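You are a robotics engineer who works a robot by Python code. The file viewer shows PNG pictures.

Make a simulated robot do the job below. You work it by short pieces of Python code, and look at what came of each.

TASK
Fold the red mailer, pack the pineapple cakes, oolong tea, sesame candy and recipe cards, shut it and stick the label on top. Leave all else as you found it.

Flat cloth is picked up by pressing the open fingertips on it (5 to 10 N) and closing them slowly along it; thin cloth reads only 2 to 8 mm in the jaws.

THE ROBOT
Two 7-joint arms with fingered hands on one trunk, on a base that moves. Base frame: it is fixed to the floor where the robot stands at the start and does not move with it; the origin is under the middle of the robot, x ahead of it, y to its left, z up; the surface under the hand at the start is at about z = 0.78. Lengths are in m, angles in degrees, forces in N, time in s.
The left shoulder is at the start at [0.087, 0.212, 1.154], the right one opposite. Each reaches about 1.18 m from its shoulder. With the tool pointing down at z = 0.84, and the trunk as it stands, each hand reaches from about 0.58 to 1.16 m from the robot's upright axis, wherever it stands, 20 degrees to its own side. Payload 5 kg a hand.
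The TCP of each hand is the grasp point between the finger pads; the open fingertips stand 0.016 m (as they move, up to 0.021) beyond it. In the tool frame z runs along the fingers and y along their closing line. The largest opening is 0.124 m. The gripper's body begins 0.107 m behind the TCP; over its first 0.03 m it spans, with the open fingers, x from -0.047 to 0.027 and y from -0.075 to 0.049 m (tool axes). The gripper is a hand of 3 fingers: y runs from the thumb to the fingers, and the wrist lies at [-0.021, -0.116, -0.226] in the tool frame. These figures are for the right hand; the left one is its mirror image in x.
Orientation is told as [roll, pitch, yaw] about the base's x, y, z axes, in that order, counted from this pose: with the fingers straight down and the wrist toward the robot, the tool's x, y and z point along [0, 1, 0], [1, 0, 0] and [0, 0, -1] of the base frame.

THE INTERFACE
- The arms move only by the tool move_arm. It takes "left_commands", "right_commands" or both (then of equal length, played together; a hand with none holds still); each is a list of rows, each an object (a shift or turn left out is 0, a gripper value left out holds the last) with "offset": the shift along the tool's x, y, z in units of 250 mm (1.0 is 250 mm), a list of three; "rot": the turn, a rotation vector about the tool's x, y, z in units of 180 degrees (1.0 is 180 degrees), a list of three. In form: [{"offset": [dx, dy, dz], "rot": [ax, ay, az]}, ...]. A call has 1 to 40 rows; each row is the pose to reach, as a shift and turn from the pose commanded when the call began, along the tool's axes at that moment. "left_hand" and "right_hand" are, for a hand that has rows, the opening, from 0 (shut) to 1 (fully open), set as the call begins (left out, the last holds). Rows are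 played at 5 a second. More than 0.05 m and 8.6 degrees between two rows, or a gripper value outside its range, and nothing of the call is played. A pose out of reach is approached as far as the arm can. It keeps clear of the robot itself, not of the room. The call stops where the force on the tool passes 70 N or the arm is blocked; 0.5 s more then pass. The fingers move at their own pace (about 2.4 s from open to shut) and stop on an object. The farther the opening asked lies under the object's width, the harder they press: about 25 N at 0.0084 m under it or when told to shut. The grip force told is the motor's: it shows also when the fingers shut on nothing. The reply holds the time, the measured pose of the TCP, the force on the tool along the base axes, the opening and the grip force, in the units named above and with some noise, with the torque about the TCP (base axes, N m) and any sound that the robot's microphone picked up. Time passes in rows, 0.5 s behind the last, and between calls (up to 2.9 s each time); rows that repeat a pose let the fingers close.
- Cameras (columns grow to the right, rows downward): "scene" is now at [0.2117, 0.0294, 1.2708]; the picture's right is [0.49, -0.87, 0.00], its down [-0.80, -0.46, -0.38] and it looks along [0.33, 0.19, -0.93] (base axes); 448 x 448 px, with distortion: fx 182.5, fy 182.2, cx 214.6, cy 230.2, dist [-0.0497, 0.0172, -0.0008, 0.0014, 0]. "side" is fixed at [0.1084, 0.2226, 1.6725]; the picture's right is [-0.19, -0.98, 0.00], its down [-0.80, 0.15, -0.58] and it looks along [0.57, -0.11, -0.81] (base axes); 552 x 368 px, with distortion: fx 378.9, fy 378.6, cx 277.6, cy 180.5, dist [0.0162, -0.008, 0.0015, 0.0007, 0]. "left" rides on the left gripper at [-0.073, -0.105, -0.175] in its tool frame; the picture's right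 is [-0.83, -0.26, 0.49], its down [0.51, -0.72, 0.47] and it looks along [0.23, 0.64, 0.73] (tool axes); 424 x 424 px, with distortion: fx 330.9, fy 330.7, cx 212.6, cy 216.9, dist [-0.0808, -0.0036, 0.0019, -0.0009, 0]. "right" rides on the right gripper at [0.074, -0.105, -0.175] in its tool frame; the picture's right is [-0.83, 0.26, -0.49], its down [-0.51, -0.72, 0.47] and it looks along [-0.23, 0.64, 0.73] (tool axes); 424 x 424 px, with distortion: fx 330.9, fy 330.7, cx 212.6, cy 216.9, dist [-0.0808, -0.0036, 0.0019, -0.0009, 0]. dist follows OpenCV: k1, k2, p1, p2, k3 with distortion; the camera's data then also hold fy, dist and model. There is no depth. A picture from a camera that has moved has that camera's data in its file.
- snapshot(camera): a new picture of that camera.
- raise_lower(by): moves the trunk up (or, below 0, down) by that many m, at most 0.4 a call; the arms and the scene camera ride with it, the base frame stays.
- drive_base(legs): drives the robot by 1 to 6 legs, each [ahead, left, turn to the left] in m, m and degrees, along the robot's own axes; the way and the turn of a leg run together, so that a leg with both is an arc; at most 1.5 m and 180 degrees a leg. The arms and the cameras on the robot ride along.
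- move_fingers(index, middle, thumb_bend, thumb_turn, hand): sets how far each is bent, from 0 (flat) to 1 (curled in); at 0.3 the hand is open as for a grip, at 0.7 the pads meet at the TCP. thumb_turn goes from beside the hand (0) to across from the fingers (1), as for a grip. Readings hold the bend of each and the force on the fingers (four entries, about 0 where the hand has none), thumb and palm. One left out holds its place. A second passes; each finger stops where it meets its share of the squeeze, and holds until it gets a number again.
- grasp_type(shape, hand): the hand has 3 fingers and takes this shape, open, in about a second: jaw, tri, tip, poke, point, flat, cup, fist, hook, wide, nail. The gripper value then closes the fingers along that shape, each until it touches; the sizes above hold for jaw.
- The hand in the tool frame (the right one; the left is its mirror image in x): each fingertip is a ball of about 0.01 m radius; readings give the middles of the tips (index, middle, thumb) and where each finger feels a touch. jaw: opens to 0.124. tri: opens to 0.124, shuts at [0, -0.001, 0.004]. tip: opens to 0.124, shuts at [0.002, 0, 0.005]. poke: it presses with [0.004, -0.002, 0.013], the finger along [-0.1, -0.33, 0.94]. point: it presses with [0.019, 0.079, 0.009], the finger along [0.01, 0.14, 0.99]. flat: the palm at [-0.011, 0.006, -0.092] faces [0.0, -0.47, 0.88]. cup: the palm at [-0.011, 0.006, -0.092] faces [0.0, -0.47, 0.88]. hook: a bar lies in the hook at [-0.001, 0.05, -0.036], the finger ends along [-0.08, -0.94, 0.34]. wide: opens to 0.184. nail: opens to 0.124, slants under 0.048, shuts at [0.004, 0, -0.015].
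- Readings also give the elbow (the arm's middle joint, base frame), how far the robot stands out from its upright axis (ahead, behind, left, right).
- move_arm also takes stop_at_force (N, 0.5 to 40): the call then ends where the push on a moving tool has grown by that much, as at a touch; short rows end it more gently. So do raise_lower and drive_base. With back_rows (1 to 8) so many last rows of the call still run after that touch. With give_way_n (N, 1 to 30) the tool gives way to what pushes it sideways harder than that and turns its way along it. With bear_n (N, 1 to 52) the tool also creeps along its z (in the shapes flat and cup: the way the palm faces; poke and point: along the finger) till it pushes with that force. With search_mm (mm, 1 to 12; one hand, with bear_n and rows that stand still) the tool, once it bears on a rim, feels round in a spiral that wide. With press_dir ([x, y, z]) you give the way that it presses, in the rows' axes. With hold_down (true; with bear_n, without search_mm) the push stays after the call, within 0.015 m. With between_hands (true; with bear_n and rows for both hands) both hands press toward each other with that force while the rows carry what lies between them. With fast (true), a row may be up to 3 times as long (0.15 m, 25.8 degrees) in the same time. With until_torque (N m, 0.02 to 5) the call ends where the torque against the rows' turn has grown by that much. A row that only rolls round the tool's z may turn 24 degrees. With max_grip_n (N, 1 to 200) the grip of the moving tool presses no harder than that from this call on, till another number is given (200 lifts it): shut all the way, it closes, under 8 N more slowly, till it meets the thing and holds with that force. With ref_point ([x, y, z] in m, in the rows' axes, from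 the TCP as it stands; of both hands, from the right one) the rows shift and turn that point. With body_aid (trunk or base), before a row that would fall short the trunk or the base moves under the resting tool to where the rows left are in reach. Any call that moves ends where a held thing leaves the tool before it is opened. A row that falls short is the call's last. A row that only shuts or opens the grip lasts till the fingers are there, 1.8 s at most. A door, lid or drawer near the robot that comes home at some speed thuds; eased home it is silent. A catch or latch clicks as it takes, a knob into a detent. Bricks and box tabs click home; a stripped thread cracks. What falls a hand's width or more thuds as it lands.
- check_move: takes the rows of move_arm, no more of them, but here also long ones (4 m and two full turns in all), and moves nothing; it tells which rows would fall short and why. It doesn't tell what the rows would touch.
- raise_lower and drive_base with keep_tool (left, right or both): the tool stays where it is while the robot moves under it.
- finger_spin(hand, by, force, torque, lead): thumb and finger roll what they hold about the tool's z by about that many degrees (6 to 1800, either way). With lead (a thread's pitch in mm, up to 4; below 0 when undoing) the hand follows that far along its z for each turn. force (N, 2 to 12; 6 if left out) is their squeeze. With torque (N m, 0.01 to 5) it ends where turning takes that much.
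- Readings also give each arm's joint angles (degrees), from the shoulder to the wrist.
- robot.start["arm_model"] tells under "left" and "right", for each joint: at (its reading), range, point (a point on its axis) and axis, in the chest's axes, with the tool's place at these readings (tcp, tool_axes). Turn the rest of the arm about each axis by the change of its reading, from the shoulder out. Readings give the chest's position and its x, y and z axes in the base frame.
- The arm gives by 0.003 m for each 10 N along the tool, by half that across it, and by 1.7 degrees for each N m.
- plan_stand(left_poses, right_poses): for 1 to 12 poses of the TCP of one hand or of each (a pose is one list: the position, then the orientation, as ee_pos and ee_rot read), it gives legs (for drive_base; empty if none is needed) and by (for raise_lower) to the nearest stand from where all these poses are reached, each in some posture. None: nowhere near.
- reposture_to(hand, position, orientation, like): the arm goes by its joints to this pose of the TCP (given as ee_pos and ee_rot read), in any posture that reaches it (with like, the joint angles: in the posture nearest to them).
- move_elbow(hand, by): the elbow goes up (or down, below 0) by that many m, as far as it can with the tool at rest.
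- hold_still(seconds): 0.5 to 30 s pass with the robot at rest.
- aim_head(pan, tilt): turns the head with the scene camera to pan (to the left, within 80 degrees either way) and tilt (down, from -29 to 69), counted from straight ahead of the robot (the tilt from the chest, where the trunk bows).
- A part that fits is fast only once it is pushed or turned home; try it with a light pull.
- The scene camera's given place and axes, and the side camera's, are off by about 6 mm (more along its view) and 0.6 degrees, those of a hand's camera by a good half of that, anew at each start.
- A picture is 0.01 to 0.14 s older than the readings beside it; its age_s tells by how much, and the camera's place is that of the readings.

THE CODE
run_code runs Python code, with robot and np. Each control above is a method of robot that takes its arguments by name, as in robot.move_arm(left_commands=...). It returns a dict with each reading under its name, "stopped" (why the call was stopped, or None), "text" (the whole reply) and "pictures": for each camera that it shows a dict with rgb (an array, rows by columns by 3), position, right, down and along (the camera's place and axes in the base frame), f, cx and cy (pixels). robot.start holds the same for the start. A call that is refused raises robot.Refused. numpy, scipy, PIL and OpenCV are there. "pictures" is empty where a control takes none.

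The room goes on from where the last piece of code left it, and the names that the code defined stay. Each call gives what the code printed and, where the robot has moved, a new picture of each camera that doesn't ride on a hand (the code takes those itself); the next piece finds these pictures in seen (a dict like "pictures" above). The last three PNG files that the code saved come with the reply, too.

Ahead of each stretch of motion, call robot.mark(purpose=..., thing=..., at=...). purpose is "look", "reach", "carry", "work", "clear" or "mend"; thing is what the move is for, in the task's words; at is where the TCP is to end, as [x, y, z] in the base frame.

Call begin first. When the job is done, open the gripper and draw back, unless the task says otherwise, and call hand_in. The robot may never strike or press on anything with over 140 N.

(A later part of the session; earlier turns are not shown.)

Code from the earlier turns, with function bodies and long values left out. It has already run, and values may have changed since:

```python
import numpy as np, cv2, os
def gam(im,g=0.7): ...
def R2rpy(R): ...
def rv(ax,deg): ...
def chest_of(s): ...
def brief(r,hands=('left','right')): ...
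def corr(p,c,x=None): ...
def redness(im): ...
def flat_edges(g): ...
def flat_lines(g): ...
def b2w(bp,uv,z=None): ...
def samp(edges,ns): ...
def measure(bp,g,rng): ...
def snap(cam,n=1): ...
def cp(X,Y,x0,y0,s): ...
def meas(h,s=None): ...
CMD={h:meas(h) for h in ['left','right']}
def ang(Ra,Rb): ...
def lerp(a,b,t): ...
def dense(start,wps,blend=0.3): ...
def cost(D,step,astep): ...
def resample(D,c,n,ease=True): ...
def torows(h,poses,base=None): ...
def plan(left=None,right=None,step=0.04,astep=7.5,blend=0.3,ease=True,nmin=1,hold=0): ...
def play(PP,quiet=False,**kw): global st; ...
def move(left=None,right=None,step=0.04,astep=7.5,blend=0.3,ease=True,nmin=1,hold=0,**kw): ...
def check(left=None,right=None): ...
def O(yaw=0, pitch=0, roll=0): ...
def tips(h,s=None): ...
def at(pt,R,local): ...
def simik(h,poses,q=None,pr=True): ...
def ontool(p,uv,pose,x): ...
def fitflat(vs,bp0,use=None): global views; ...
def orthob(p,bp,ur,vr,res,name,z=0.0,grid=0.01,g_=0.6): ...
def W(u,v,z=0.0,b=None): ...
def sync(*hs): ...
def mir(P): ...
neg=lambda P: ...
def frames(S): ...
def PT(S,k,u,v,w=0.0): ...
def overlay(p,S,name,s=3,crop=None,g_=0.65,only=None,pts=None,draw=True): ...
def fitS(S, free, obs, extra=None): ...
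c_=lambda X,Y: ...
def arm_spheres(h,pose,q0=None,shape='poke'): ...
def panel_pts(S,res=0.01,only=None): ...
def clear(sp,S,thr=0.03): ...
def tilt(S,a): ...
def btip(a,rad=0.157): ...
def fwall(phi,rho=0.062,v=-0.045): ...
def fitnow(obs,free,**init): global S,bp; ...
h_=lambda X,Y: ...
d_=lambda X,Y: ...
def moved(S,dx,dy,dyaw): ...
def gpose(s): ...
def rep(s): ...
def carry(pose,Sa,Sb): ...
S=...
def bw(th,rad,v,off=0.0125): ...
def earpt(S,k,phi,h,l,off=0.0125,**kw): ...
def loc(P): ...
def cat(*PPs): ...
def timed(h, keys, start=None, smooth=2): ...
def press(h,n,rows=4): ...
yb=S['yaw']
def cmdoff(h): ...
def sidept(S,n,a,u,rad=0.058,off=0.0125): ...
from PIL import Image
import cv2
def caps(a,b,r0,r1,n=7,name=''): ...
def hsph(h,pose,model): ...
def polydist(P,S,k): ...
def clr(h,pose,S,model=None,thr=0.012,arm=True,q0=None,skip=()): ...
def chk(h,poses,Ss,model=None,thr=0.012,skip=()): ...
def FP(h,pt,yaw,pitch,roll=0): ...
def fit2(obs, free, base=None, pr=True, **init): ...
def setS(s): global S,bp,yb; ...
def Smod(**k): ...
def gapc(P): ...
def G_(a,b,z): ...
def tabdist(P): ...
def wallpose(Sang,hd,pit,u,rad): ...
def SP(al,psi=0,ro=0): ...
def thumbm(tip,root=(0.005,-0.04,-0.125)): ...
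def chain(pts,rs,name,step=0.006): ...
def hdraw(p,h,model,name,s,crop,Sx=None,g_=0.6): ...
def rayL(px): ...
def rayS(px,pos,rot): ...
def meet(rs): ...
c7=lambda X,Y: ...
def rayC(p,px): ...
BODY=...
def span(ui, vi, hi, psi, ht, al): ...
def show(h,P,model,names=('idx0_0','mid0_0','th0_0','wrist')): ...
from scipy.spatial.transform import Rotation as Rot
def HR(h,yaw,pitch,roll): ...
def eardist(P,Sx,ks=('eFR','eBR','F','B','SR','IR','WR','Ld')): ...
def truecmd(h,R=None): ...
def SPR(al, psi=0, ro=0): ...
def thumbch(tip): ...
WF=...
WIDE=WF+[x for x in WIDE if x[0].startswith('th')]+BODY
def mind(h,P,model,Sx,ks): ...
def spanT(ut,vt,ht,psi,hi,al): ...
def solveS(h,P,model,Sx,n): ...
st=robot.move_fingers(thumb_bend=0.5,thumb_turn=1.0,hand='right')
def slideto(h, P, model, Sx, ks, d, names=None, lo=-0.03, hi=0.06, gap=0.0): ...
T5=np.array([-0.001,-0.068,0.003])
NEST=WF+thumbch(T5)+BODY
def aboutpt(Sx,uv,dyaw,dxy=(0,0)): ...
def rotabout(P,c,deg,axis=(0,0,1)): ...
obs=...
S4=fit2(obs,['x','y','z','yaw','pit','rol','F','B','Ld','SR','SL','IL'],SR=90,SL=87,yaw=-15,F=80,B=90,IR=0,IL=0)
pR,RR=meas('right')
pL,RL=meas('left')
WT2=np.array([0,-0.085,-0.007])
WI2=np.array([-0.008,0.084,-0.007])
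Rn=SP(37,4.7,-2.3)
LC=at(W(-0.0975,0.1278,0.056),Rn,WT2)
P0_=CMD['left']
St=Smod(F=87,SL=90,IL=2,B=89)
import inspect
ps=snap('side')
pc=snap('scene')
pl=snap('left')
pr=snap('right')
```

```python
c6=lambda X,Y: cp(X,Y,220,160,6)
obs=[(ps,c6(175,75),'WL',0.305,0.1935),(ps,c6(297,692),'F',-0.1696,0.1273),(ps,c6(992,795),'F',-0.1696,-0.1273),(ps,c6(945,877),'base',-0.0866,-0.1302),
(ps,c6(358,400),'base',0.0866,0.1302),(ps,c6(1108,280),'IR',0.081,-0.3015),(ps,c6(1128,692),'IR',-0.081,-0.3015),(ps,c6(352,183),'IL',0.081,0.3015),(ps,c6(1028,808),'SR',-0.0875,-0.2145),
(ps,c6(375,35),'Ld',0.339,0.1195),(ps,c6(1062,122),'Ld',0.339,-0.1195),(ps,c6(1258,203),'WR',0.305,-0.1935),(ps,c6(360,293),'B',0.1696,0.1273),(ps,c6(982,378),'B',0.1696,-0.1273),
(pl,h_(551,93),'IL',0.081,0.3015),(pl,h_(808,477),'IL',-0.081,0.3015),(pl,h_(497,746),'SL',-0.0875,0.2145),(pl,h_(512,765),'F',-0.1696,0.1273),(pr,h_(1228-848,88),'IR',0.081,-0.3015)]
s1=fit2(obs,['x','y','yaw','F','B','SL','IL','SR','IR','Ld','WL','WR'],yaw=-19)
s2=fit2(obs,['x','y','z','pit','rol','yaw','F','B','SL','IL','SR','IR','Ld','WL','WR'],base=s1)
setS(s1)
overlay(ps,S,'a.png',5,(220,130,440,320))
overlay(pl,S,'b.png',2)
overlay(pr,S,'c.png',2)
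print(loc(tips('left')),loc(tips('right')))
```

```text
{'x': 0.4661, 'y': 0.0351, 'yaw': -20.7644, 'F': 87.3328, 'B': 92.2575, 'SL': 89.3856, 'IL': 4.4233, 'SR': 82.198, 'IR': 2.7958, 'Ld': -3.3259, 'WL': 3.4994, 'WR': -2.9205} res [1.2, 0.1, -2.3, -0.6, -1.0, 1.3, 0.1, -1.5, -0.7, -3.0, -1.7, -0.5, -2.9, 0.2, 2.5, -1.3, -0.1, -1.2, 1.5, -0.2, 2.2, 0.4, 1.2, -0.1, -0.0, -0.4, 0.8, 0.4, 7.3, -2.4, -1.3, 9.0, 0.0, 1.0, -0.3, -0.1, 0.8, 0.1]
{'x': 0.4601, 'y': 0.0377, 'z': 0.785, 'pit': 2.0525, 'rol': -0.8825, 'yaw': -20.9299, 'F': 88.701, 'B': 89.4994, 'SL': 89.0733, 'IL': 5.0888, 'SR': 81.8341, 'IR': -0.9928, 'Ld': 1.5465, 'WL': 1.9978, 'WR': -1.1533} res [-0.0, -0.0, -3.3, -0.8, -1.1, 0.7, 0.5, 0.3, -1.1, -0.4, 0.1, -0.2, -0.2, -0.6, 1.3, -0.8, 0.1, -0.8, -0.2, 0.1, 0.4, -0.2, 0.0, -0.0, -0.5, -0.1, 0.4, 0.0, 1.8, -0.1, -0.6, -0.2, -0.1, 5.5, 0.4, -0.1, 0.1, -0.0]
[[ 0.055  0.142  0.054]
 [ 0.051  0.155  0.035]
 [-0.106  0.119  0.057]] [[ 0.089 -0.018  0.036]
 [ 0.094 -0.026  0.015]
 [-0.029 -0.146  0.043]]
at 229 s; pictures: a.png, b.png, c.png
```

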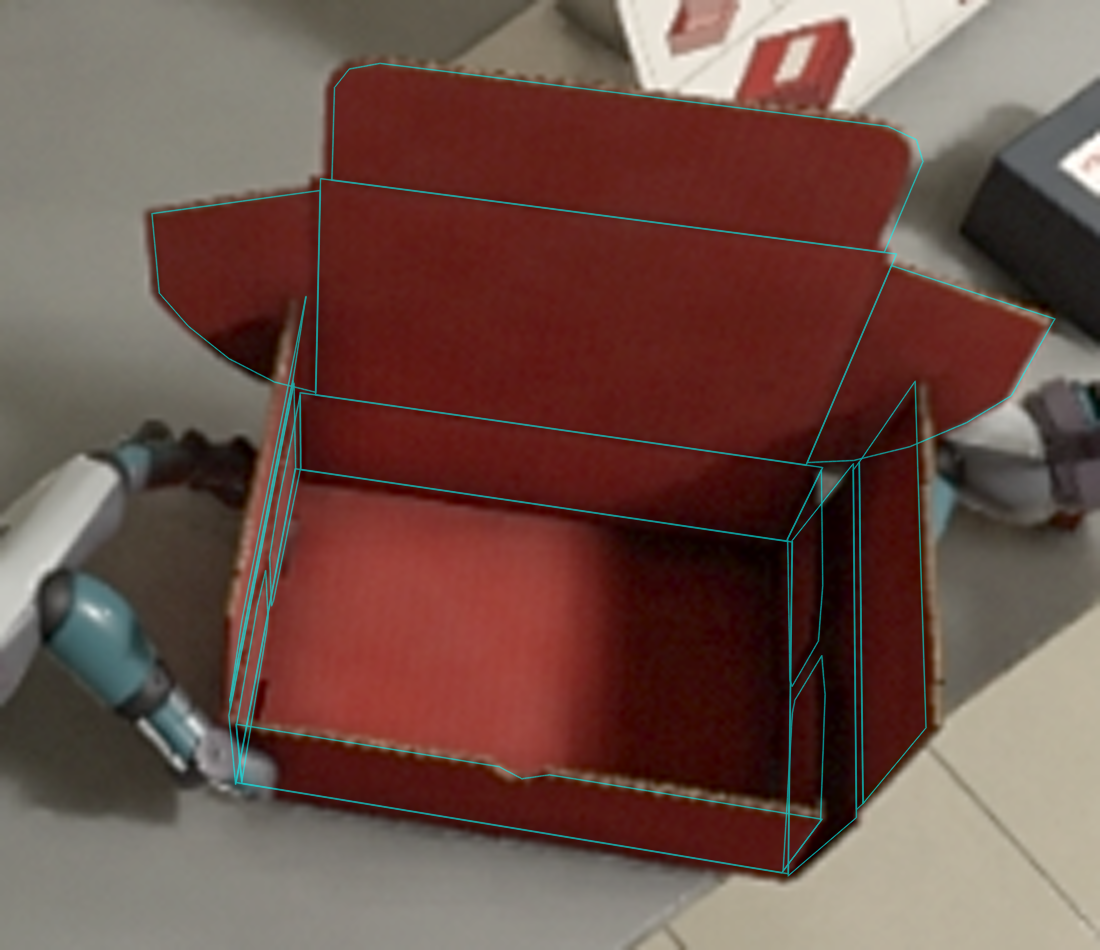

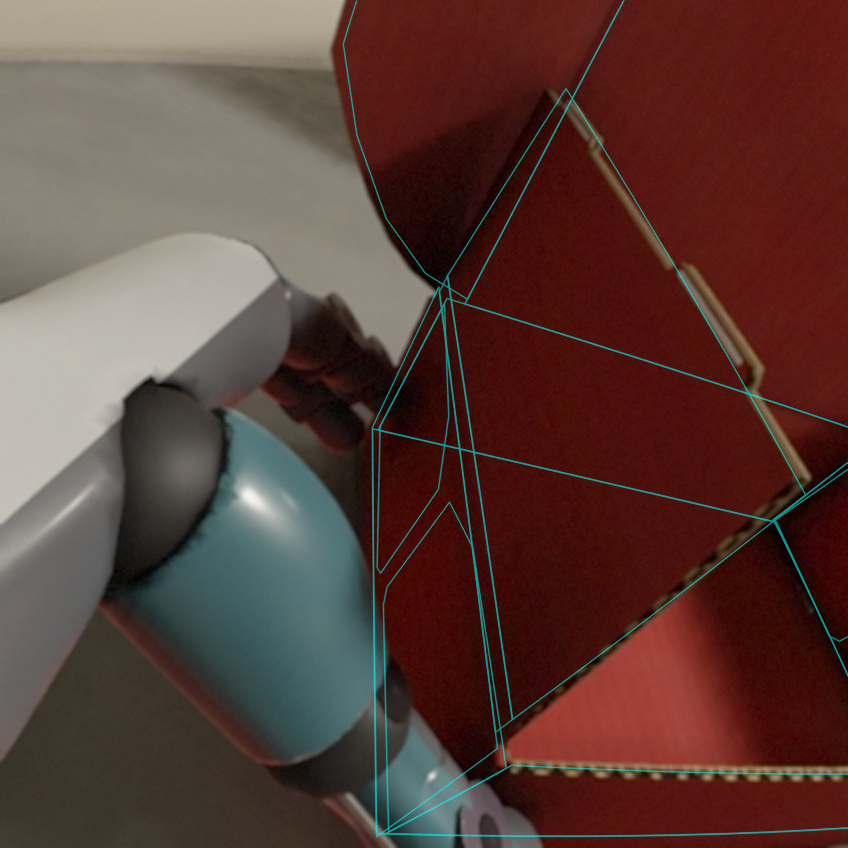

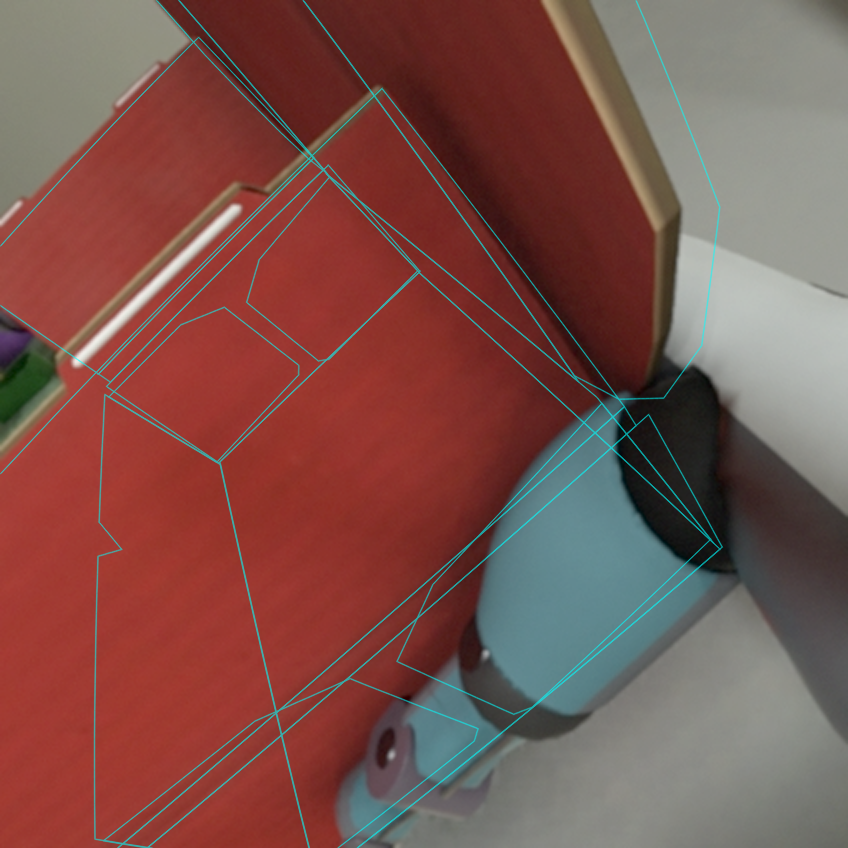

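```python
setS(dict(s1,x=0.4586,y=0.038,yaw=-20.85,F=88.7,B=89.5,Ld=1.0,SL=89.3,IL=5,SR=82,IR=0,WL=2,WR=0))
print(loc(tips('left')),loc(tips('right')))
Rb=rv([0,0,1],yb)
pR,RR=meas('right'); print('right axes in box frame (cols x,y,z)\n',(Rb.T@RR).round(2)); print('CMD',CMD['right'][0],ang(CMD['right'][1],RR))
pL,RL=meas('left'); print((Rb.T@RL).round(2),CMD['left'][0])
print(truecmd('right',CMD['right'][1])[0],truecmd('left',CMD['left'][1])[0])
print([ (n,np.round(c,3).tolist(),round(r,3)) for n,c,r in WF][::4])
print([ (n,np.round(c,3).tolist(),round(r,3)) for n,c,r in BODY])
print([ (n,np.round(c,3).tolist(),round(r,3)) for n,c,r in NEST][::6])
```

```text
[[ 0.063  0.142  0.054]
 [ 0.059  0.156  0.035]
 [-0.098  0.119  0.057]] [[ 0.097 -0.018  0.036]
 [ 0.102 -0.026  0.015]
 [-0.021 -0.146  0.043]]
right axes in box frame (cols x,y,z)
 [[-0.24  0.61 -0.75]
 [ 0.38  0.77  0.5 ]
 [ 0.89 -0.17 -0.42]]
CMD [ 0.44775866 -0.05514482  0.81828074] 0.5418209573022771
[[-0.15  0.98  0.13]
 [ 0.59  0.19 -0.79]
 [-0.8  -0.04 -0.6 ]] [0.4879703  0.1626159  0.83087949]
[ 0.44801614 -0.05391359  0.81812824] [0.48903261 0.16274661 0.83162697]
[('mid0_0', [-0.015, 0.101, -0.018], 0.01), ('mid1_0', [-0.016, 0.106, -0.037], 0.011), ('mid1_4', [-0.016, 0.095, -0.063], 0.013), ('mid2_3', [-0.016, 0.078, -0.071], 0.013), ('mid2_7', [-0.016, 0.055, -0.082], 0.014), ('idx0_0', [0.008, 0.102, -0.019], 0.01), ('idx1_1', [0.01, 0.099, -0.043], 0.012), ('idx2_0', [0.013, 0.089, -0.062], 0.013), ('idx2_4', [0.015, 0.066, -0.074], 0.013), ('idx2_8', [0.017, 0.043, -0.087], 0.014)]
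[('palm', [-0.023, -0.031, -0.128], 0.014), ('palm', [-0.023, -0.024, -0.124], 0.014), ('palm', [-0.023, -0.017, -0.12], 0.014), ('palm', [-0.023, -0.01, -0.117], 0.014), ('palm', [-0.023, -0.003, -0.113], 0.014), ('palm', [-0.023, 0.004, -0.109], 0.014), ('palm', [-0.023, 0.011, -0.105], 0.014), ('palm', [-0.023, 0.018, -0.102], 0.014), ('palm', [-0.023, 0.025, -0.098], 0.014), ('palm', [-0.023, 0.032, -0.094], 0.014), ('palm', [-0.023, 0.039, -0.09], 0.014), ('palm', [-0.016, -0.031, -0.128], 0.014), ('palm', [-0.016, -0.024, -0.124], 0.014), ('palm', [-0.016, -0.017, -0.12], 0.014), ('palm', [-0.016, -0.01, -0.117], 0.014), ('palm', [-0.016, -0.003, -0.113], 0.014), ('palm', [-0.016, 0.004, -0.109], 0.014), ('palm', [-0.016, 0.011, -0.105], 0.014), ('palm', [-0.016, 0.018, -0.102], 0.014), ('palm', [-0.016, 0.025, -0.098], 0.014), ('palm', [-0.016, 0.032, -0.094], 0.014), ('palm', [-0.016, 0.039, -0.09], 0.014), ('palm', [-0.01, -0.031, -0.128], 0.014), ('palm', [-0.01, -0.024, -0.124], 0.014), ('palm', [-0.01, -0.017, -0.12], 0.014), ('palm', [-0.01, -0.01, -0.117], 0.014), ('palm', [-0.01, -0.003, -0.113], 0.014), ('palm', [-0.01, 0.004, -0.109], 0.014), ('palm', [-0.01, 0.011, -0.105], 0.014), ('palm', [-0.01, 0.018, -0.102], 0.014), ('palm', [-0.01, 0.025, -0.098], 0.014), ('palm', [-0.01, 0.032, -0.094], 0.014), ('palm', [-0.01, 0.039, -0.09], 0.014), ('palm', [-0.004, -0.031, -0.128], 0.014), ('palm', [-0.004, -0.024, -0.124], 0.014), ('palm', [-0.004, -0.017, -0.12], 0.014), ('palm', [-0.004, -0.01, -0.117], 0.014), ('palm', [-0.004, -0.003, -0.113], 0.014), ('palm', [-0.004, 0.004, -0.109], 0.014), ('palm', [-0.004, 0.011, -0.105], 0.014), ('palm', [-0.004, 0.018, -0.102], 0.014), ('palm', [-0.004, 0.025, -0.098], 0.014), ('palm', [-0.004, 0.032, -0.094], 0.014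), ('palm', [-0.004, 0.039, -0.09], 0.014), ('palm', [0.003, -0.031, -0.128], 0.014), ('palm', [0.003, -0.024, -0.124], 0.014), ('palm', [0.003, -0.017, -0.12], 0.014), ('palm', [0.003, -0.01, -0.117], 0.014), ('palm', [0.003, -0.003, -0.113], 0.014), ('palm', [0.003, 0.004, -0.109], 0.014), ('palm', [0.003, 0.011, -0.105], 0.014), ('palm', [0.003, 0.018, -0.102], 0.014), ('palm', [0.003, 0.025, -0.098], 0.014), ('palm', [0.003, 0.032, -0.094], 0.014), ('palm', [0.003, 0.039, -0.09], 0.014), ('palm', [0.009, -0.031, -0.128], 0.014), ('palm', [0.009, -0.024, -0.124], 0.014), ('palm', [0.009, -0.017, -0.12], 0.014), ('palm', [0.009, -0.01, -0.117], 0.014), ('palm', [0.009, -0.003, -0.113], 0.014), ('palm', [0.009, 0.004, -0.109], 0.014), ('palm', [0.009, 0.011, -0.105], 0.014), ('palm', [0.009, 0.018, -0.102], 0.014), ('palm', [0.009, 0.025, -0.098], 0.014), ('palm', [0.009, 0.032, -0.094], 0.014), ('palm', [0.009, 0.039, -0.09], 0.014), ('palm', [0.016, -0.031, -0.128], 0.014), ('palm', [0.016, -0.024, -0.124], 0.014), ('palm', [0.016, -0.017, -0.12], 0.014), ('palm', [0.016, -0.01, -0.117], 0.014), ('palm', [0.016, -0.003, -0.113], 0.014), ('palm', [0.016, 0.004, -0.109], 0.014), ('palm', [0.016, 0.011, -0.105], 0.014), ('palm', [0.016, 0.018, -0.102], 0.014), ('palm', [0.016, 0.025, -0.098], 0.014), ('palm', [0.016, 0.032, -0.094], 0.014), ('palm', [0.016, 0.039, -0.09], 0.014), ('b1', [-0.012, -0.04, -0.148], 0.028), ('b3', [-0.018, -0.08, -0.185], 0.035), ('cam', [0.074, -0.105, -0.175], 0.022), ('wrist', [-0.021, -0.116, -0.226], 0.052)]
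[('mid0_0', [-0.015, 0.101, -0.018], 0.01), ('mid1_2', [-0.016, 0.1, -0.05], 0.012), ('mid2_3', [-0.016, 0.078, -0.071], 0.013), ('mid2_9', [-0.016, 0.044, -0.087], 0.014), ('idx1_1', [0.01, 0.099, -0.043], 0.012), ('idx2_2', [0.014, 0.077, -0.068], 0.013), ('idx2_8', [0.017, 0.043, -0.087], 0.014), ('th0_3', [0.001, -0.062, -0.016], 0.011), ('th1_4', [0.004, -0.053, -0.046], 0.013), ('th2_3', [0.008, -0.044, -0.079], 0.017), ('th3_4', [0.012, -0.033, -0.114], 0.016), ('palm', [-0.023, 0.004, -0.109], 0.014), ('palm', [-0.016, -0.031, -0.128], 0.014), ('palm', [-0.016, 0.011, -0.105], 0.014), ('palm', [-0.01, -0.024, -0.124], 0.014), ('palm', [-0.01, 0.018, -0.102], 0.014), ('palm', [-0.004, -0.017, -0.12], 0.014), ('palm', [-0.004, 0.025, -0.098], 0.014), ('palm', [0.003, -0.01, -0.117], 0.014), ('palm', [0.003, 0.032, -0.094], 0.014), ('palm', [0.009, -0.003, -0.113], 0.014), ('palm', [0.009, 0.039, -0.09], 0.014), ('palm', [0.016, 0.004, -0.109], 0.014), ('b1', [-0.012, -0.04, -0.148], 0.028)]
at 229 s; pictures: scene, side
```

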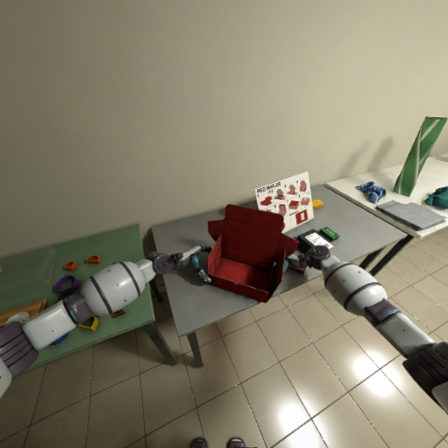

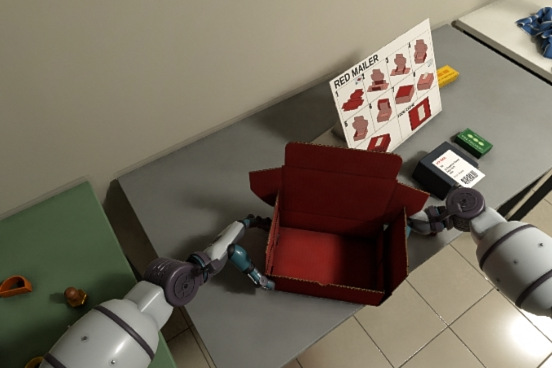

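```python
def OB(y,z,yaw=None):
    y=np.array(y,float); y/=np.linalg.norm(y); z=np.array(z,float); z-=y*(y@z); z/=np.linalg.norm(z)
    return rv([0,0,1],yb if yaw is None else yaw)@np.column_stack([np.cross(y,z),y,z])
def HM(g,th=None):
    yt=g/2+0.0095; f=np.clip(yt/0.072,0,1.1); out=[]
    for n,x0,x1 in (('idx',0.017,0.009),('mid',-0.016,-0.016)):
        out+=chain([(x1,yt,0.005),(x1+(x0-x1)*0.2,0.028+0.054*f,-0.008-0.008*f),(x1+(x0-x1)*0.5,0.05+0.028*f,-0.036-0.011*f),(x0,0.043,-0.087)],[0.01,0.011,0.013,0.014],n)
    return out+thumbch((0,-yt-0.001,0.003) if th is None else th)+BODY
TH=np.array(st['right_fingertips'][2]); print(TH)
C0=W(-0.021,-0.1415,0.043)
R0=CMD['right'][1]
Rsw=OB((0.97,-0.17,0.16),(0.2,0.9,-0.42))
print(ang(R0,Rsw))
Rm=Rot.from_rotvec([0,0,np.radians(-28)]).as_matrix()@R0
Rm=rv(rv([0,0,1],yb)@np.array([0.3,-0.95,0]),4)@Rm
seq=[at(C0,R,T5) for R in [R0,lerp((C0,R0),(C0,Rm),0.5)[1],Rm,lerp((C0,Rm),(C0,Rsw),0.5)[1],Rsw]]
Sx=Smod(SR=90)
chk('right',seq,Sx,NEST,thr=0.015)
for P in seq: print(show('right',P,NEST))
print('roll up')
g=0.06; Tg=np.array([0,-g/2-0.0105,0.003])
Rs=[Rsw,OB((0.8,-0.15,0.58),(0.4,0.85,-0.34)),OB((0.42,-0.03,0.91),(0.55,0.8,-0.23)),OB((0.3,0.45,0.84),(0.4,0.74,-0.54)),OB((0.15,0.76,0.63),(0.22,0.6,-0.77)),OB((0.05,0.91,0.41),(0.08,0.41,-0.91)),OB((0,1,0),(0,0,-1))]
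seq2=[at(C0,R,Tg) for R in Rs]
chk('right',seq2,Sx,HM(g),thr=0.012)
for P in seq2: print(show('right',P,HM(g)))
check(right=seq+seq2)
```

```text
[-0.0049 -0.0707  0.002 ]
64.16778362607624
0 [ 0.448 -0.054  0.817] [ 41  40 -34  71 114 -70 -10]  {'base': ('mid0_0', 0.0081), 'B': ('idx0_0', -0.0008), 'grey': ('mid0_0', 0.0051), 'Ld': ('palm', 0.0036), 'WR': ('th3_4', -0.0047), 'eBR': ('th1_0', 0.0044), 'eFR': ('th0_0', 0.0006), 'SR': ('th0_0', 0.0), 'TR': ('palm', 0.0048), 'IR': ('palm', 0.0048)}
1 [ 0.454 -0.069  0.819] [ 33  44 -29  80 114 -55  -5]  {'grey': ('mid0_0', 0.011), 'B': ('idx2_10', 0.0113), 'eBR': ('th0_3', 0.0101), 'Ld': ('idx2_9', 0.0144), 'WR': ('palm', 0.0016), 'SR': ('th0_0', 0.0), 'TR': ('idx2_10', 0.0126), 'IR': ('idx2_10', 0.0128), 'eFR': ('th0_0', 0.0006)}
2 [ 0.457 -0.086  0.822] [ 24  47 -25  88 113 -39   1]  {'WR': ('idx2_10', 0.0108), 'eFR': ('th0_0', 0.0006), 'SR': ('th0_0', 0.0), 'eBR': ('th0_2', 0.0143)}
3 [ 0.454 -0.105  0.83 ] [ 14  50 -23  98 106 -15   8]  {'eFR': ('th0_0', 0.0006), 'SR': ('th0_0', 0.0)}
4 [ 0.445 -0.123  0.839] [ 17  59 -41 105 115  20   5]  {'eFR': ('th0_0', 0.0006), 'SR': ('th0_0', 0.0)}
{'mid0_0': [0.101, -0.026, 0.013], 'idx0_0': [0.097, -0.018, 0.034], 'th0_0': [-0.021, -0.142, 0.043], 'wrist': [0.127, -0.303, 0.128]}
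{'mid0_0': [0.126, -0.059, 0.018], 'idx0_0': [0.124, -0.05, 0.039], 'th0_0': [-0.021, -0.142, 0.043], 'wrist': [0.081, -0.335, 0.129]}
{'mid0_0': [0.143, -0.097, 0.024], 'idx0_0': [0.142, -0.088, 0.045], 'th0_0': [-0.021, -0.142, 0.043], 'wrist': [0.029, -0.355, 0.127]}
{'mid0_0': [0.15, -0.146, 0.046], 'idx0_0': [0.149, -0.137, 0.067], 'th0_0': [-0.021, -0.142, 0.043], 'wrist': [-0.046, -0.361, 0.124]}
{'mid0_0': [0.139, -0.195, 0.066], 'idx0_0': [0.138, -0.186, 0.087], 'th0_0': [-0.021, -0.142, 0.043], 'wrist': [-0.117, -0.345, 0.111]}
roll up
0 [ 0.421 -0.109  0.833] [ 12  58 -37 108 116  21   2]  {'eBR': ('idx0_0', 0.0098), 'SR': ('th0_0', 0.0), 'eFR': ('th0_0', 0.0006)}
1 [ 0.415 -0.106  0.85 ] [  8  53 -35 104  78  33  13]  {'SR': ('th0_0', 0.0), 'TR': ('idx0_0', 0.0062), 'IR': ('idx0_0', 0.006), 'eFR': ('th0_0', 0.0006)}
2 [ 0.402 -0.096  0.863] [ 11  51 -39  98  55  49   6]  {'IR': ('idx0_0', -0.0039), 'eFR': ('th0_0', 0.0006), 'SR': ('th0_0', 0.0)}
3 [ 0.405 -0.076  0.861] [ 20  61 -45 104  45  30   5]  {'IR': ('idx2_2', -0.0124), 'eFR': ('th0_0', 0.0006), 'SR': ('th0_0', 0.0)}
4 [ 0.404 -0.062  0.853] [ 49  69 -72 106  21  17  30]  {'IR': ('idx2_8', -0.0138), 'eFR': ('th0_0', 0.0006), 'SR': ('th0_0', 0.0)}
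5 [ 0.403 -0.054  0.845] [  87   66 -111  105   -3   14   61]  {'IR': ('palm', -0.0146), 'eFR': ('th0_0', 0.0006), 'SR': ('th0_0', 0.0), 'TR': ('th1_1', 0.0113)}
6 [ 0.403 -0.049  0.828] [ 116   47 -145  105  -48   10  123]  {'eFR': ('th1_1', -0.0037), 'SR': ('th1_2', -0.0051), 'TR': ('th1_3', -0.0058), 'IR': ('th3_0', -0.0128)}
{'idx0_0': [0.057, -0.149, 0.063], 'mid0_0': [0.058, -0.16, 0.041], 'th0_0': [-0.021, -0.142, 0.043], 'wrist': [-0.144, -0.34, 0.106]}
{'idx0_0': [0.04, -0.147, 0.095], 'mid0_0': [0.051, -0.16, 0.077], 'th0_0': [-0.021, -0.142, 0.043], 'wrist': [-0.165, -0.335, 0.061]}
{'idx0_0': [0.007, -0.137, 0.118], 'mid0_0': [0.025, -0.152, 0.11], 'th0_0': [-0.021, -0.142, 0.043], 'wrist': [-0.164, -0.335, 0.019]}
{'idx0_0': [-0.004, -0.099, 0.11], 'mid0_0': [0.018, -0.112, 0.109], 'th0_0': [-0.021, -0.142, 0.043], 'wrist': [-0.117, -0.356, 0.102]}
{'idx0_0': [-0.017, -0.077, 0.091], 'mid0_0': [0.007, -0.083, 0.093], 'th0_0': [-0.021, -0.142, 0.043], 'wrist': [-0.062, -0.341, 0.174]}
{'idx0_0': [-0.026, -0.067, 0.074], 'mid0_0': [-0.001, -0.069, 0.075], 'th0_0': [-0.021, -0.142, 0.043], 'wrist': [-0.022, -0.305, 0.222]}
{'idx0_0': [-0.03, -0.061, 0.041], 'mid0_0': [-0.005, -0.061, 0.041], 'th0_0': [-0.021, -0.142, 0.043], 'wrist': [0.0, -0.217, 0.272]}
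right : every row is in reach
right fingertips at the last pose, as now bent (base frame): [[0.431, 0.05, 0.848], [0.453, 0.042, 0.846], [0.382, -0.116, 0.827]]
at 229 s; pictures: scene, side
```

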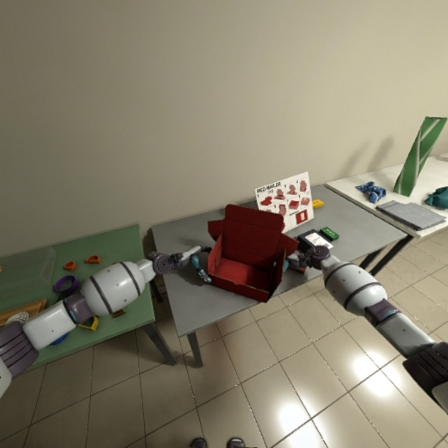

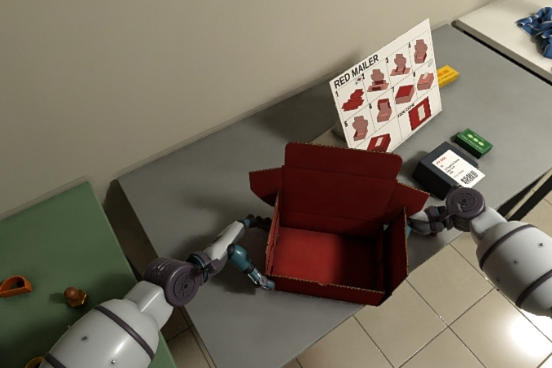

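```python
vhat=rv([0,0,1],yb)@np.array([0,1.0,0]); uhat=rv([0,0,1],yb)@np.array([1.0,0,0])
p0,R0=CMD['right']; CMD['right']=(truecmd('right',R0)[0],R0); p0=CMD['right'][0]
P1=(p0+vhat*0.006,R0)
robot.mark(purpose='work',thing='red mailer: press the right side wall up against the ears',at=P1[0].tolist())
rows=timed('right',[(3,P1),(7,P1)],smooth=0)
r=play({'right':rows},bear_n=6,press_dir=(R0.T@vhat).tolist())
brief(r,['left'])
print(loc(tips('left')),loc(tips('right')),r['right_fingertips'],r['right_touch'],r['left_touch'],r.get('right_mean force'),r.get('left_mean force'))
ps=snap('side'); pl=snap('left'); pr=snap('right')
overlay(ps,S,'a.png',6,(220,160,430,320),draw=False)
Image.fromarray(np.hstack([cv2.resize(gam(pl['rgb'],0.65),None,fx=2,fy=2,interpolation=cv2.INTER_CUBIC),cv2.resize(gam(pr['rgb'],0.65),None,fx=2,fy=2,interpolation=cv2.INTER_CUBIC)])).save('c.png')
```

```text
t 230.9 stopped: None
right pos [0.451, -0.0496, 0.8186] rot [65.0, 9.4, 30.5] F [-1.1, -5.0, -0.5] T [0.14, -0.02, -0.28] gap 0.1603 gf 3.0 ff [1.7, 0.0, 0.1, 0.0, 4.0, 0.0] 
   q [40.9, 39.8, -34.0, 71.4, 113.7, -69.1, -9.4] elbow [0.0449, -0.3493, 1.0135]
  >> right joints allow a turn about the tool's z of: [150.0, -70.0]
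t 230.9 stopped: None
left pos [0.492, 0.1656, 0.832] rot [-52.9, 2.3, -9.3] F [1.5, 5.4, -0.4] T [-0.06, -0.15, 0.49] gap 0.1396 gf 0.8 ff [6.0, 0.0, 0.0, 0.0, 1.9, 0.0] 
   q [50.0, 40.7, -59.9, 92.7, 78.7, -25.5, 34.9] elbow [0.0777, 0.6544, 1.0434]
  >> right joints allow a turn about the tool's z of: [150.0, -70.0]
[[ 0.05   0.152  0.006]
 [ 0.038  0.171  0.01 ]
 [-0.076  0.102  0.099]] [[ 0.073  0.004  0.057]
 [ 0.06   0.013  0.04 ]
 [-0.    -0.15   0.015]] [[0.0087, 0.1015, -0.0198], [-0.0147, 0.1015, -0.0183], [-0.005, -0.0727, 0.0015]] [[0.0109, 0.0973, -0.0144], None, [-0.0005, -0.0641, 0.0063]] [[-0.0112, 0.0776, 0.0047], None, [-0.0021, -0.0736, -0.0089]] [-0.9, -3.7, 0.09] [1.28, 3.9, -0.21]
at 231 s; pictures: scene, side, a.png, c.png
```

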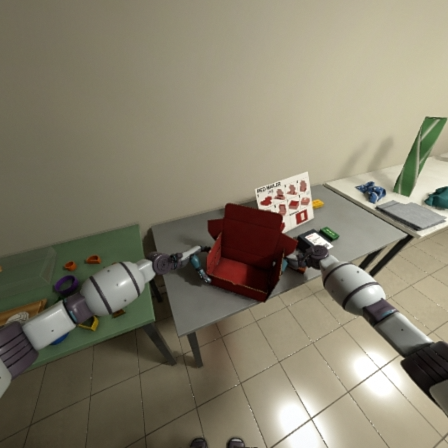

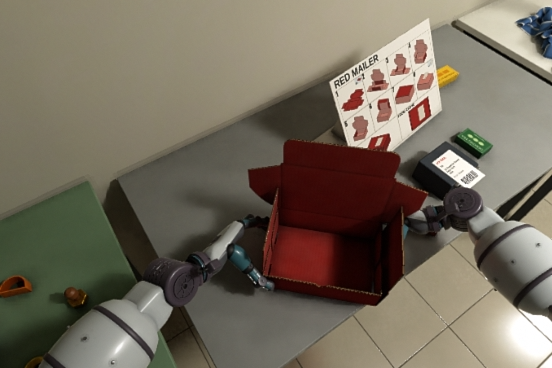

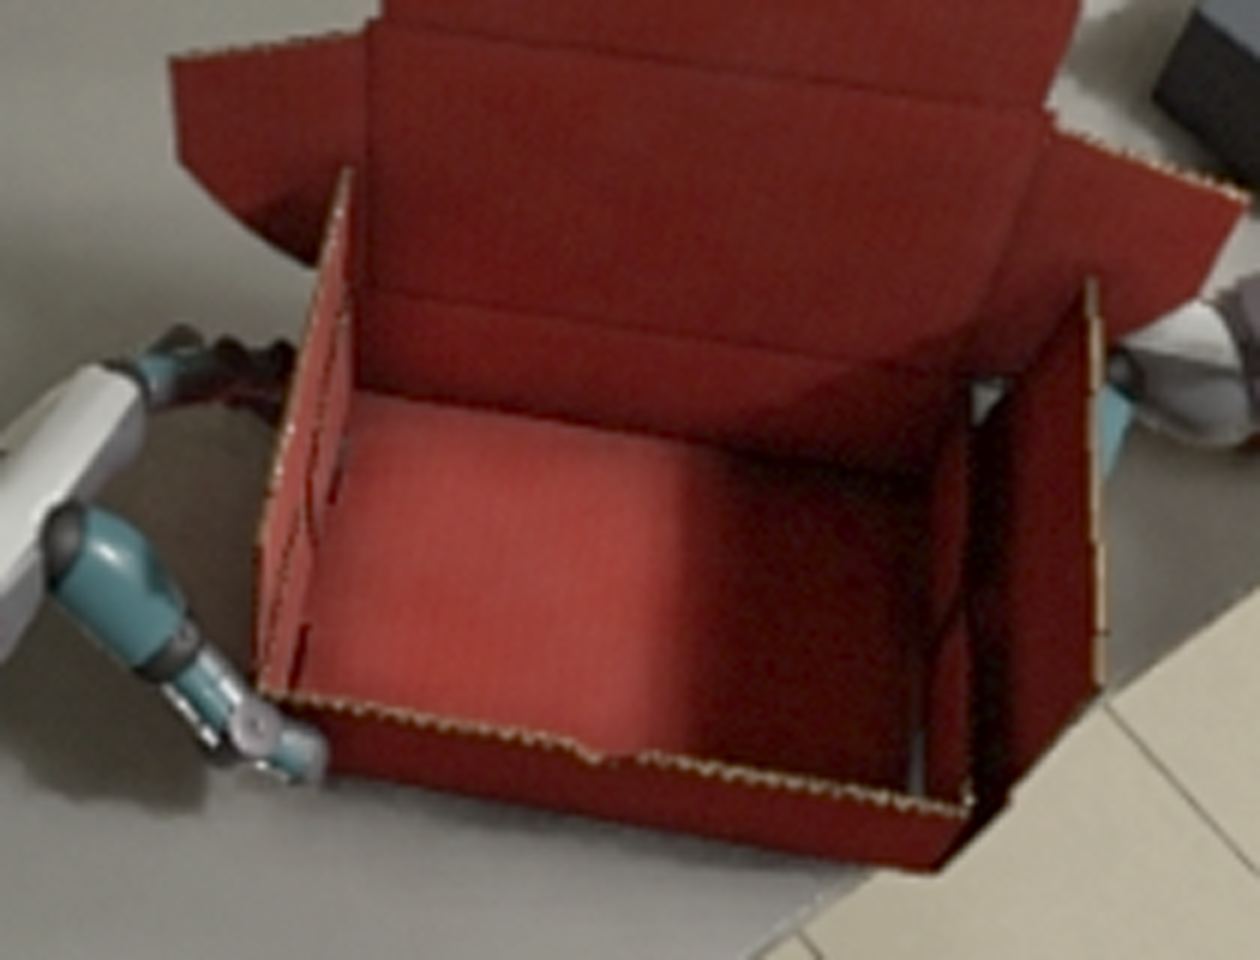

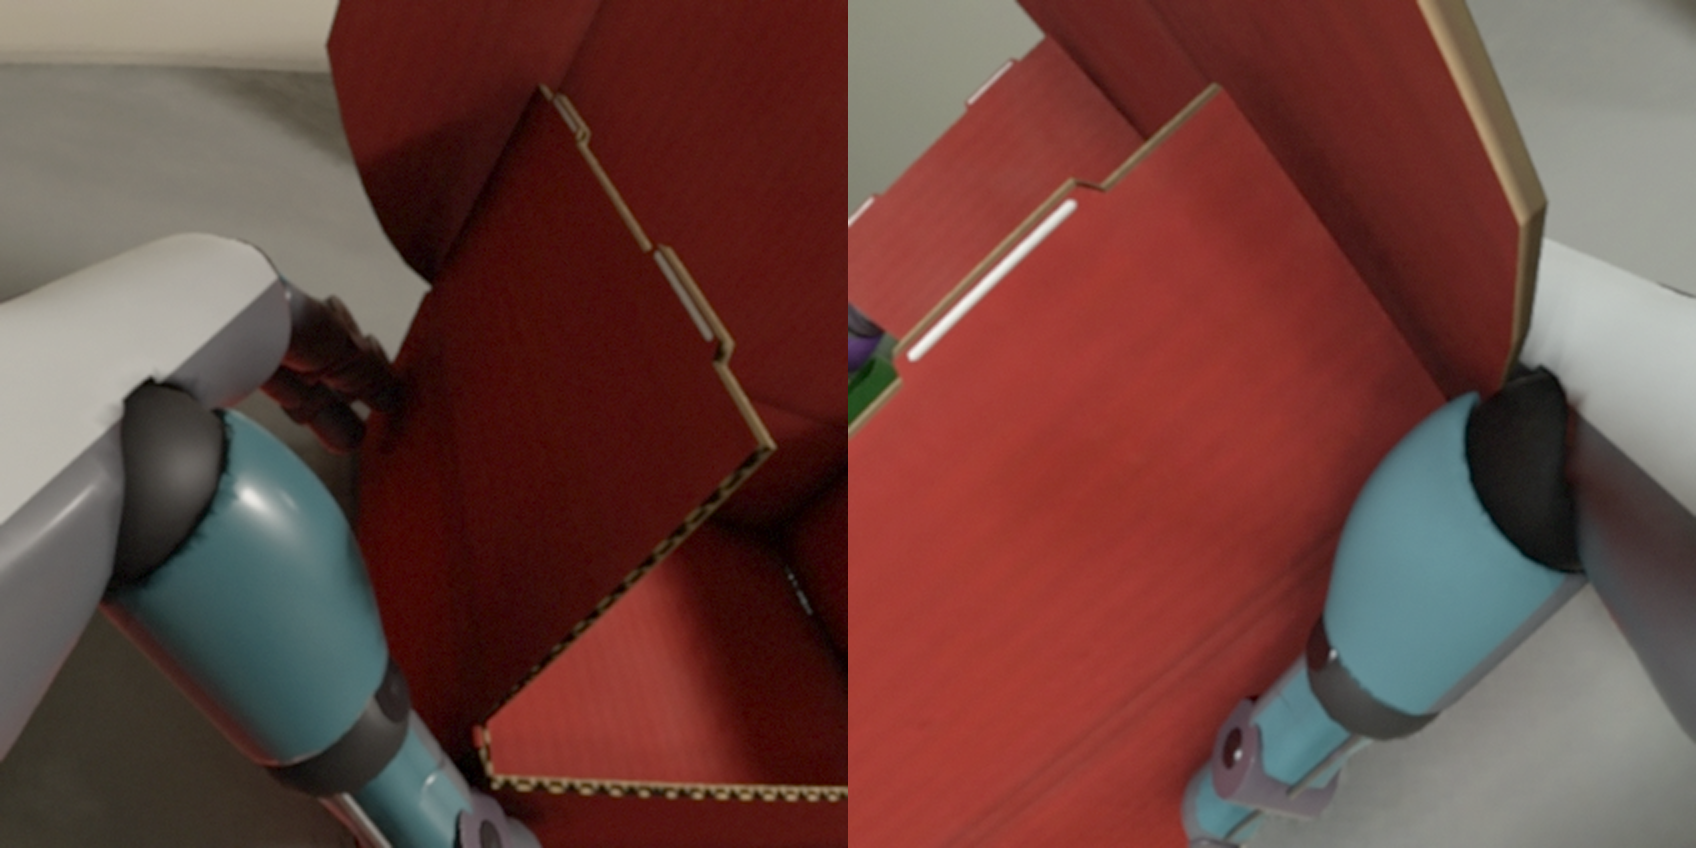

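```python
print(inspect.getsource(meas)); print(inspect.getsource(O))
import types
used=set()
for k,v in list(globals().items()):
    if isinstance(v,types.FunctionType) and v.__globals__ is globals():
        def names(c):
            s=set(c.co_names)
            for x in c.co_consts:
                if isinstance(x,types.CodeType): s|=names(x)
            return s
        used|=names(v.__code__)
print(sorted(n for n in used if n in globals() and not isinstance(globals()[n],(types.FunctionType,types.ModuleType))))
Rcur=R0.copy()
R0=np.array([[0,1,0],[1,0,0],[0,0,-1.0]])
print(ang(meas('right')[1],Rcur))
CMD['right']=(truecmd('right',Rcur)[0],Rcur)
print(loc(tips('left')),loc(tips('right')),st['left_fingertips'],st['left_bend'],CMD['right'][0],meas('right')[0])
```

```text
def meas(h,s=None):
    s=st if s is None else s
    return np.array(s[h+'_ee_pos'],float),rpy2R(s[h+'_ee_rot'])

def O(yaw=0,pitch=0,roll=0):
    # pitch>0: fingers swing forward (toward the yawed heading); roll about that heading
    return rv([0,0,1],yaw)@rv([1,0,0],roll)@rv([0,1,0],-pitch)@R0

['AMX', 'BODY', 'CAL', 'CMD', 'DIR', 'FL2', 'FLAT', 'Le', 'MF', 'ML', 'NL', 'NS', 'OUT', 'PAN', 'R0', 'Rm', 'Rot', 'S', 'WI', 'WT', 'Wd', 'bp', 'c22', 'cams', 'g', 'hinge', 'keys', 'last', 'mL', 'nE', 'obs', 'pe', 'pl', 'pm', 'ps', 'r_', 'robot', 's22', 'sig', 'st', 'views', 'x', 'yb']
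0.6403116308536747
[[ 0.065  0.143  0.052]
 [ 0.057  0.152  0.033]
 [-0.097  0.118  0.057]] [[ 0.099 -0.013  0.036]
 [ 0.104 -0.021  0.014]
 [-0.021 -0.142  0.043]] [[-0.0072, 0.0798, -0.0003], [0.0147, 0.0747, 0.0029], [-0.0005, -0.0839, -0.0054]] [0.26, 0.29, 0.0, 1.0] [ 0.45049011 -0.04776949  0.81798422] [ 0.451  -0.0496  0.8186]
at 231 s; pictures: scene, side
```

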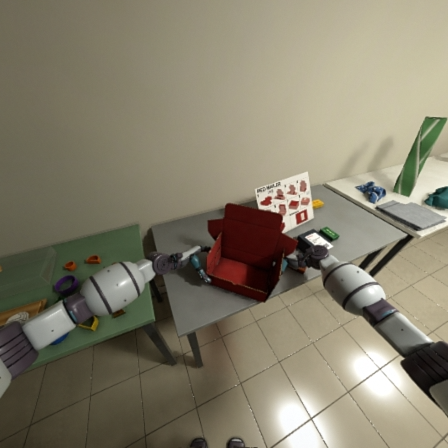

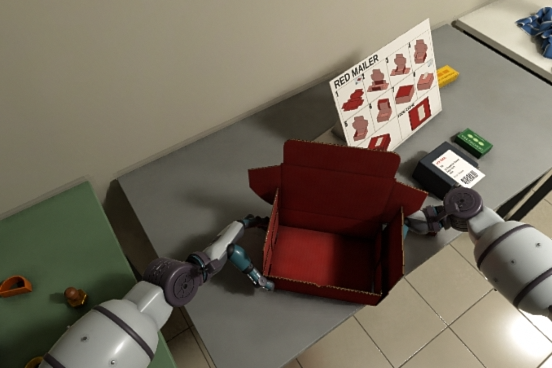

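```python
obs=[(ps,c6(168,58),'WL',0.305,0.1935),(ps,c6(275,695),'F',-0.1696,0.1273),(ps,c6(972,812),'F',-0.1696,-0.1273),(ps,c6(936,873),'base',-0.0866,-0.1302),
(ps,c6(352,391),'base',0.0866,0.1302),(ps,c6(1089,277),'IR',0.081,-0.3015),(ps,c6(1102,687),'IR',-0.081,-0.3015),(ps,c6(348,170),'IL',0.081,0.3015),(ps,c6(1010,797),'SR',-0.0875,-0.2145),
(ps,c6(368,20),'Ld',0.339,0.1195),(ps,c6(1055,113),'Ld',0.339,-0.1195),(ps,c6(1248,196),'WR',0.305,-0.1935),(ps,c6(355,287),'B',0.1696,0.1273),(ps,c6(975,377),'B',0.1696,-0.1273),
(pl,h_(543,87),'IL',0.081,0.3015),(pl,h_(772,446),'IL',-0.081,0.3015),(pl,h_(477,735),'SL',-0.0875,0.2145),(pl,h_(492,783),'F',-0.1696,0.1273),(pr,h_(1216-848,86),'IR',0.081,-0.3015),(pl,h_(430,290),'SL',0.0875,0.2145)]
s1=fit2(obs,['x','y','yaw','F','B','SL','IL','SR','IR','Ld','WL','WR'])
s2=fit2(obs,['x','y','z','pit','rol','yaw','F','B','SL','IL','SR','IR','Ld','WL','WR'],base=s1)
overlay(ps,s2,'a.png',5,(220,130,440,320))
overlay(pl,s2,'b.png',2)
overlay(pr,s2,'c.png',2)
def locS(Sx,P):
    R,t=frames(Sx)['base']; return ((np.array(P)-t)@R).round(4)
print(locS(s2,tips('left')),locS(s2,tips('right')))
```

```text
{'x': 0.4691, 'y': 0.0388, 'yaw': -21.2844, 'F': 83.4127, 'B': 92.4212, 'SL': 89.5537, 'IL': 3.2784, 'SR': 82.8678, 'IR': 1.6565, 'Ld': -4.7023, 'WL': 2.419, 'WR': -3.0262} res [1.3, 0.2, -1.3, -0.1, -0.3, 0.5, -0.7, -1.3, -0.9, -2.5, -0.5, -0.3, -1.5, 0.4, 1.2, -0.4, -0.1, 0.0, 1.4, -0.0, 1.5, 0.2, 1.0, -0.1, -0.6, -0.4, 0.4, 0.3, 5.1, -1.5, -1.2, 14.6, -0.2, 1.5, -0.1, -0.1, 0.6, -0.2, 0.9, -2.9]
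{'x': 0.4642, 'y': 0.0413, 'z': 0.7849, 'pit': 2.0309, 'rol': -0.624, 'yaw': -21.7075, 'F': 83.5256, 'B': 90.3836, 'SL': 89.7022, 'IL': 3.3515, 'SR': 82.4241, 'IR': -0.1532, 'Ld': -0.568, 'WL': 2.203, 'WR': -2.5857} res [0.6, 0.1, -2.4, -0.4, -0.6, 0.7, -0.7, 0.3, -1.1, -0.7, 0.5, -0.2, -0.2, -0.6, 0.8, -0.5, -0.0, 0.3, 0.3, -0.0, 0.3, 0.1, 0.2, -0.0, -0.8, -0.5, 0.1, 0.3, 1.5, -0.0, -0.6, -0.1, 0.2, 1.3, 0.3, -0.1, 0.1, -0.2, -0.7, 0.2]
[[ 0.057   0.1384  0.0534]
 [ 0.0496  0.1477  0.0341]
 [-0.1046  0.1111  0.0517]] [[ 0.0943 -0.0172  0.0364]
 [ 0.0997 -0.0251  0.0149]
 [-0.024  -0.1476  0.0381]]
at 231 s; pictures: a.png, b.png, c.png
```

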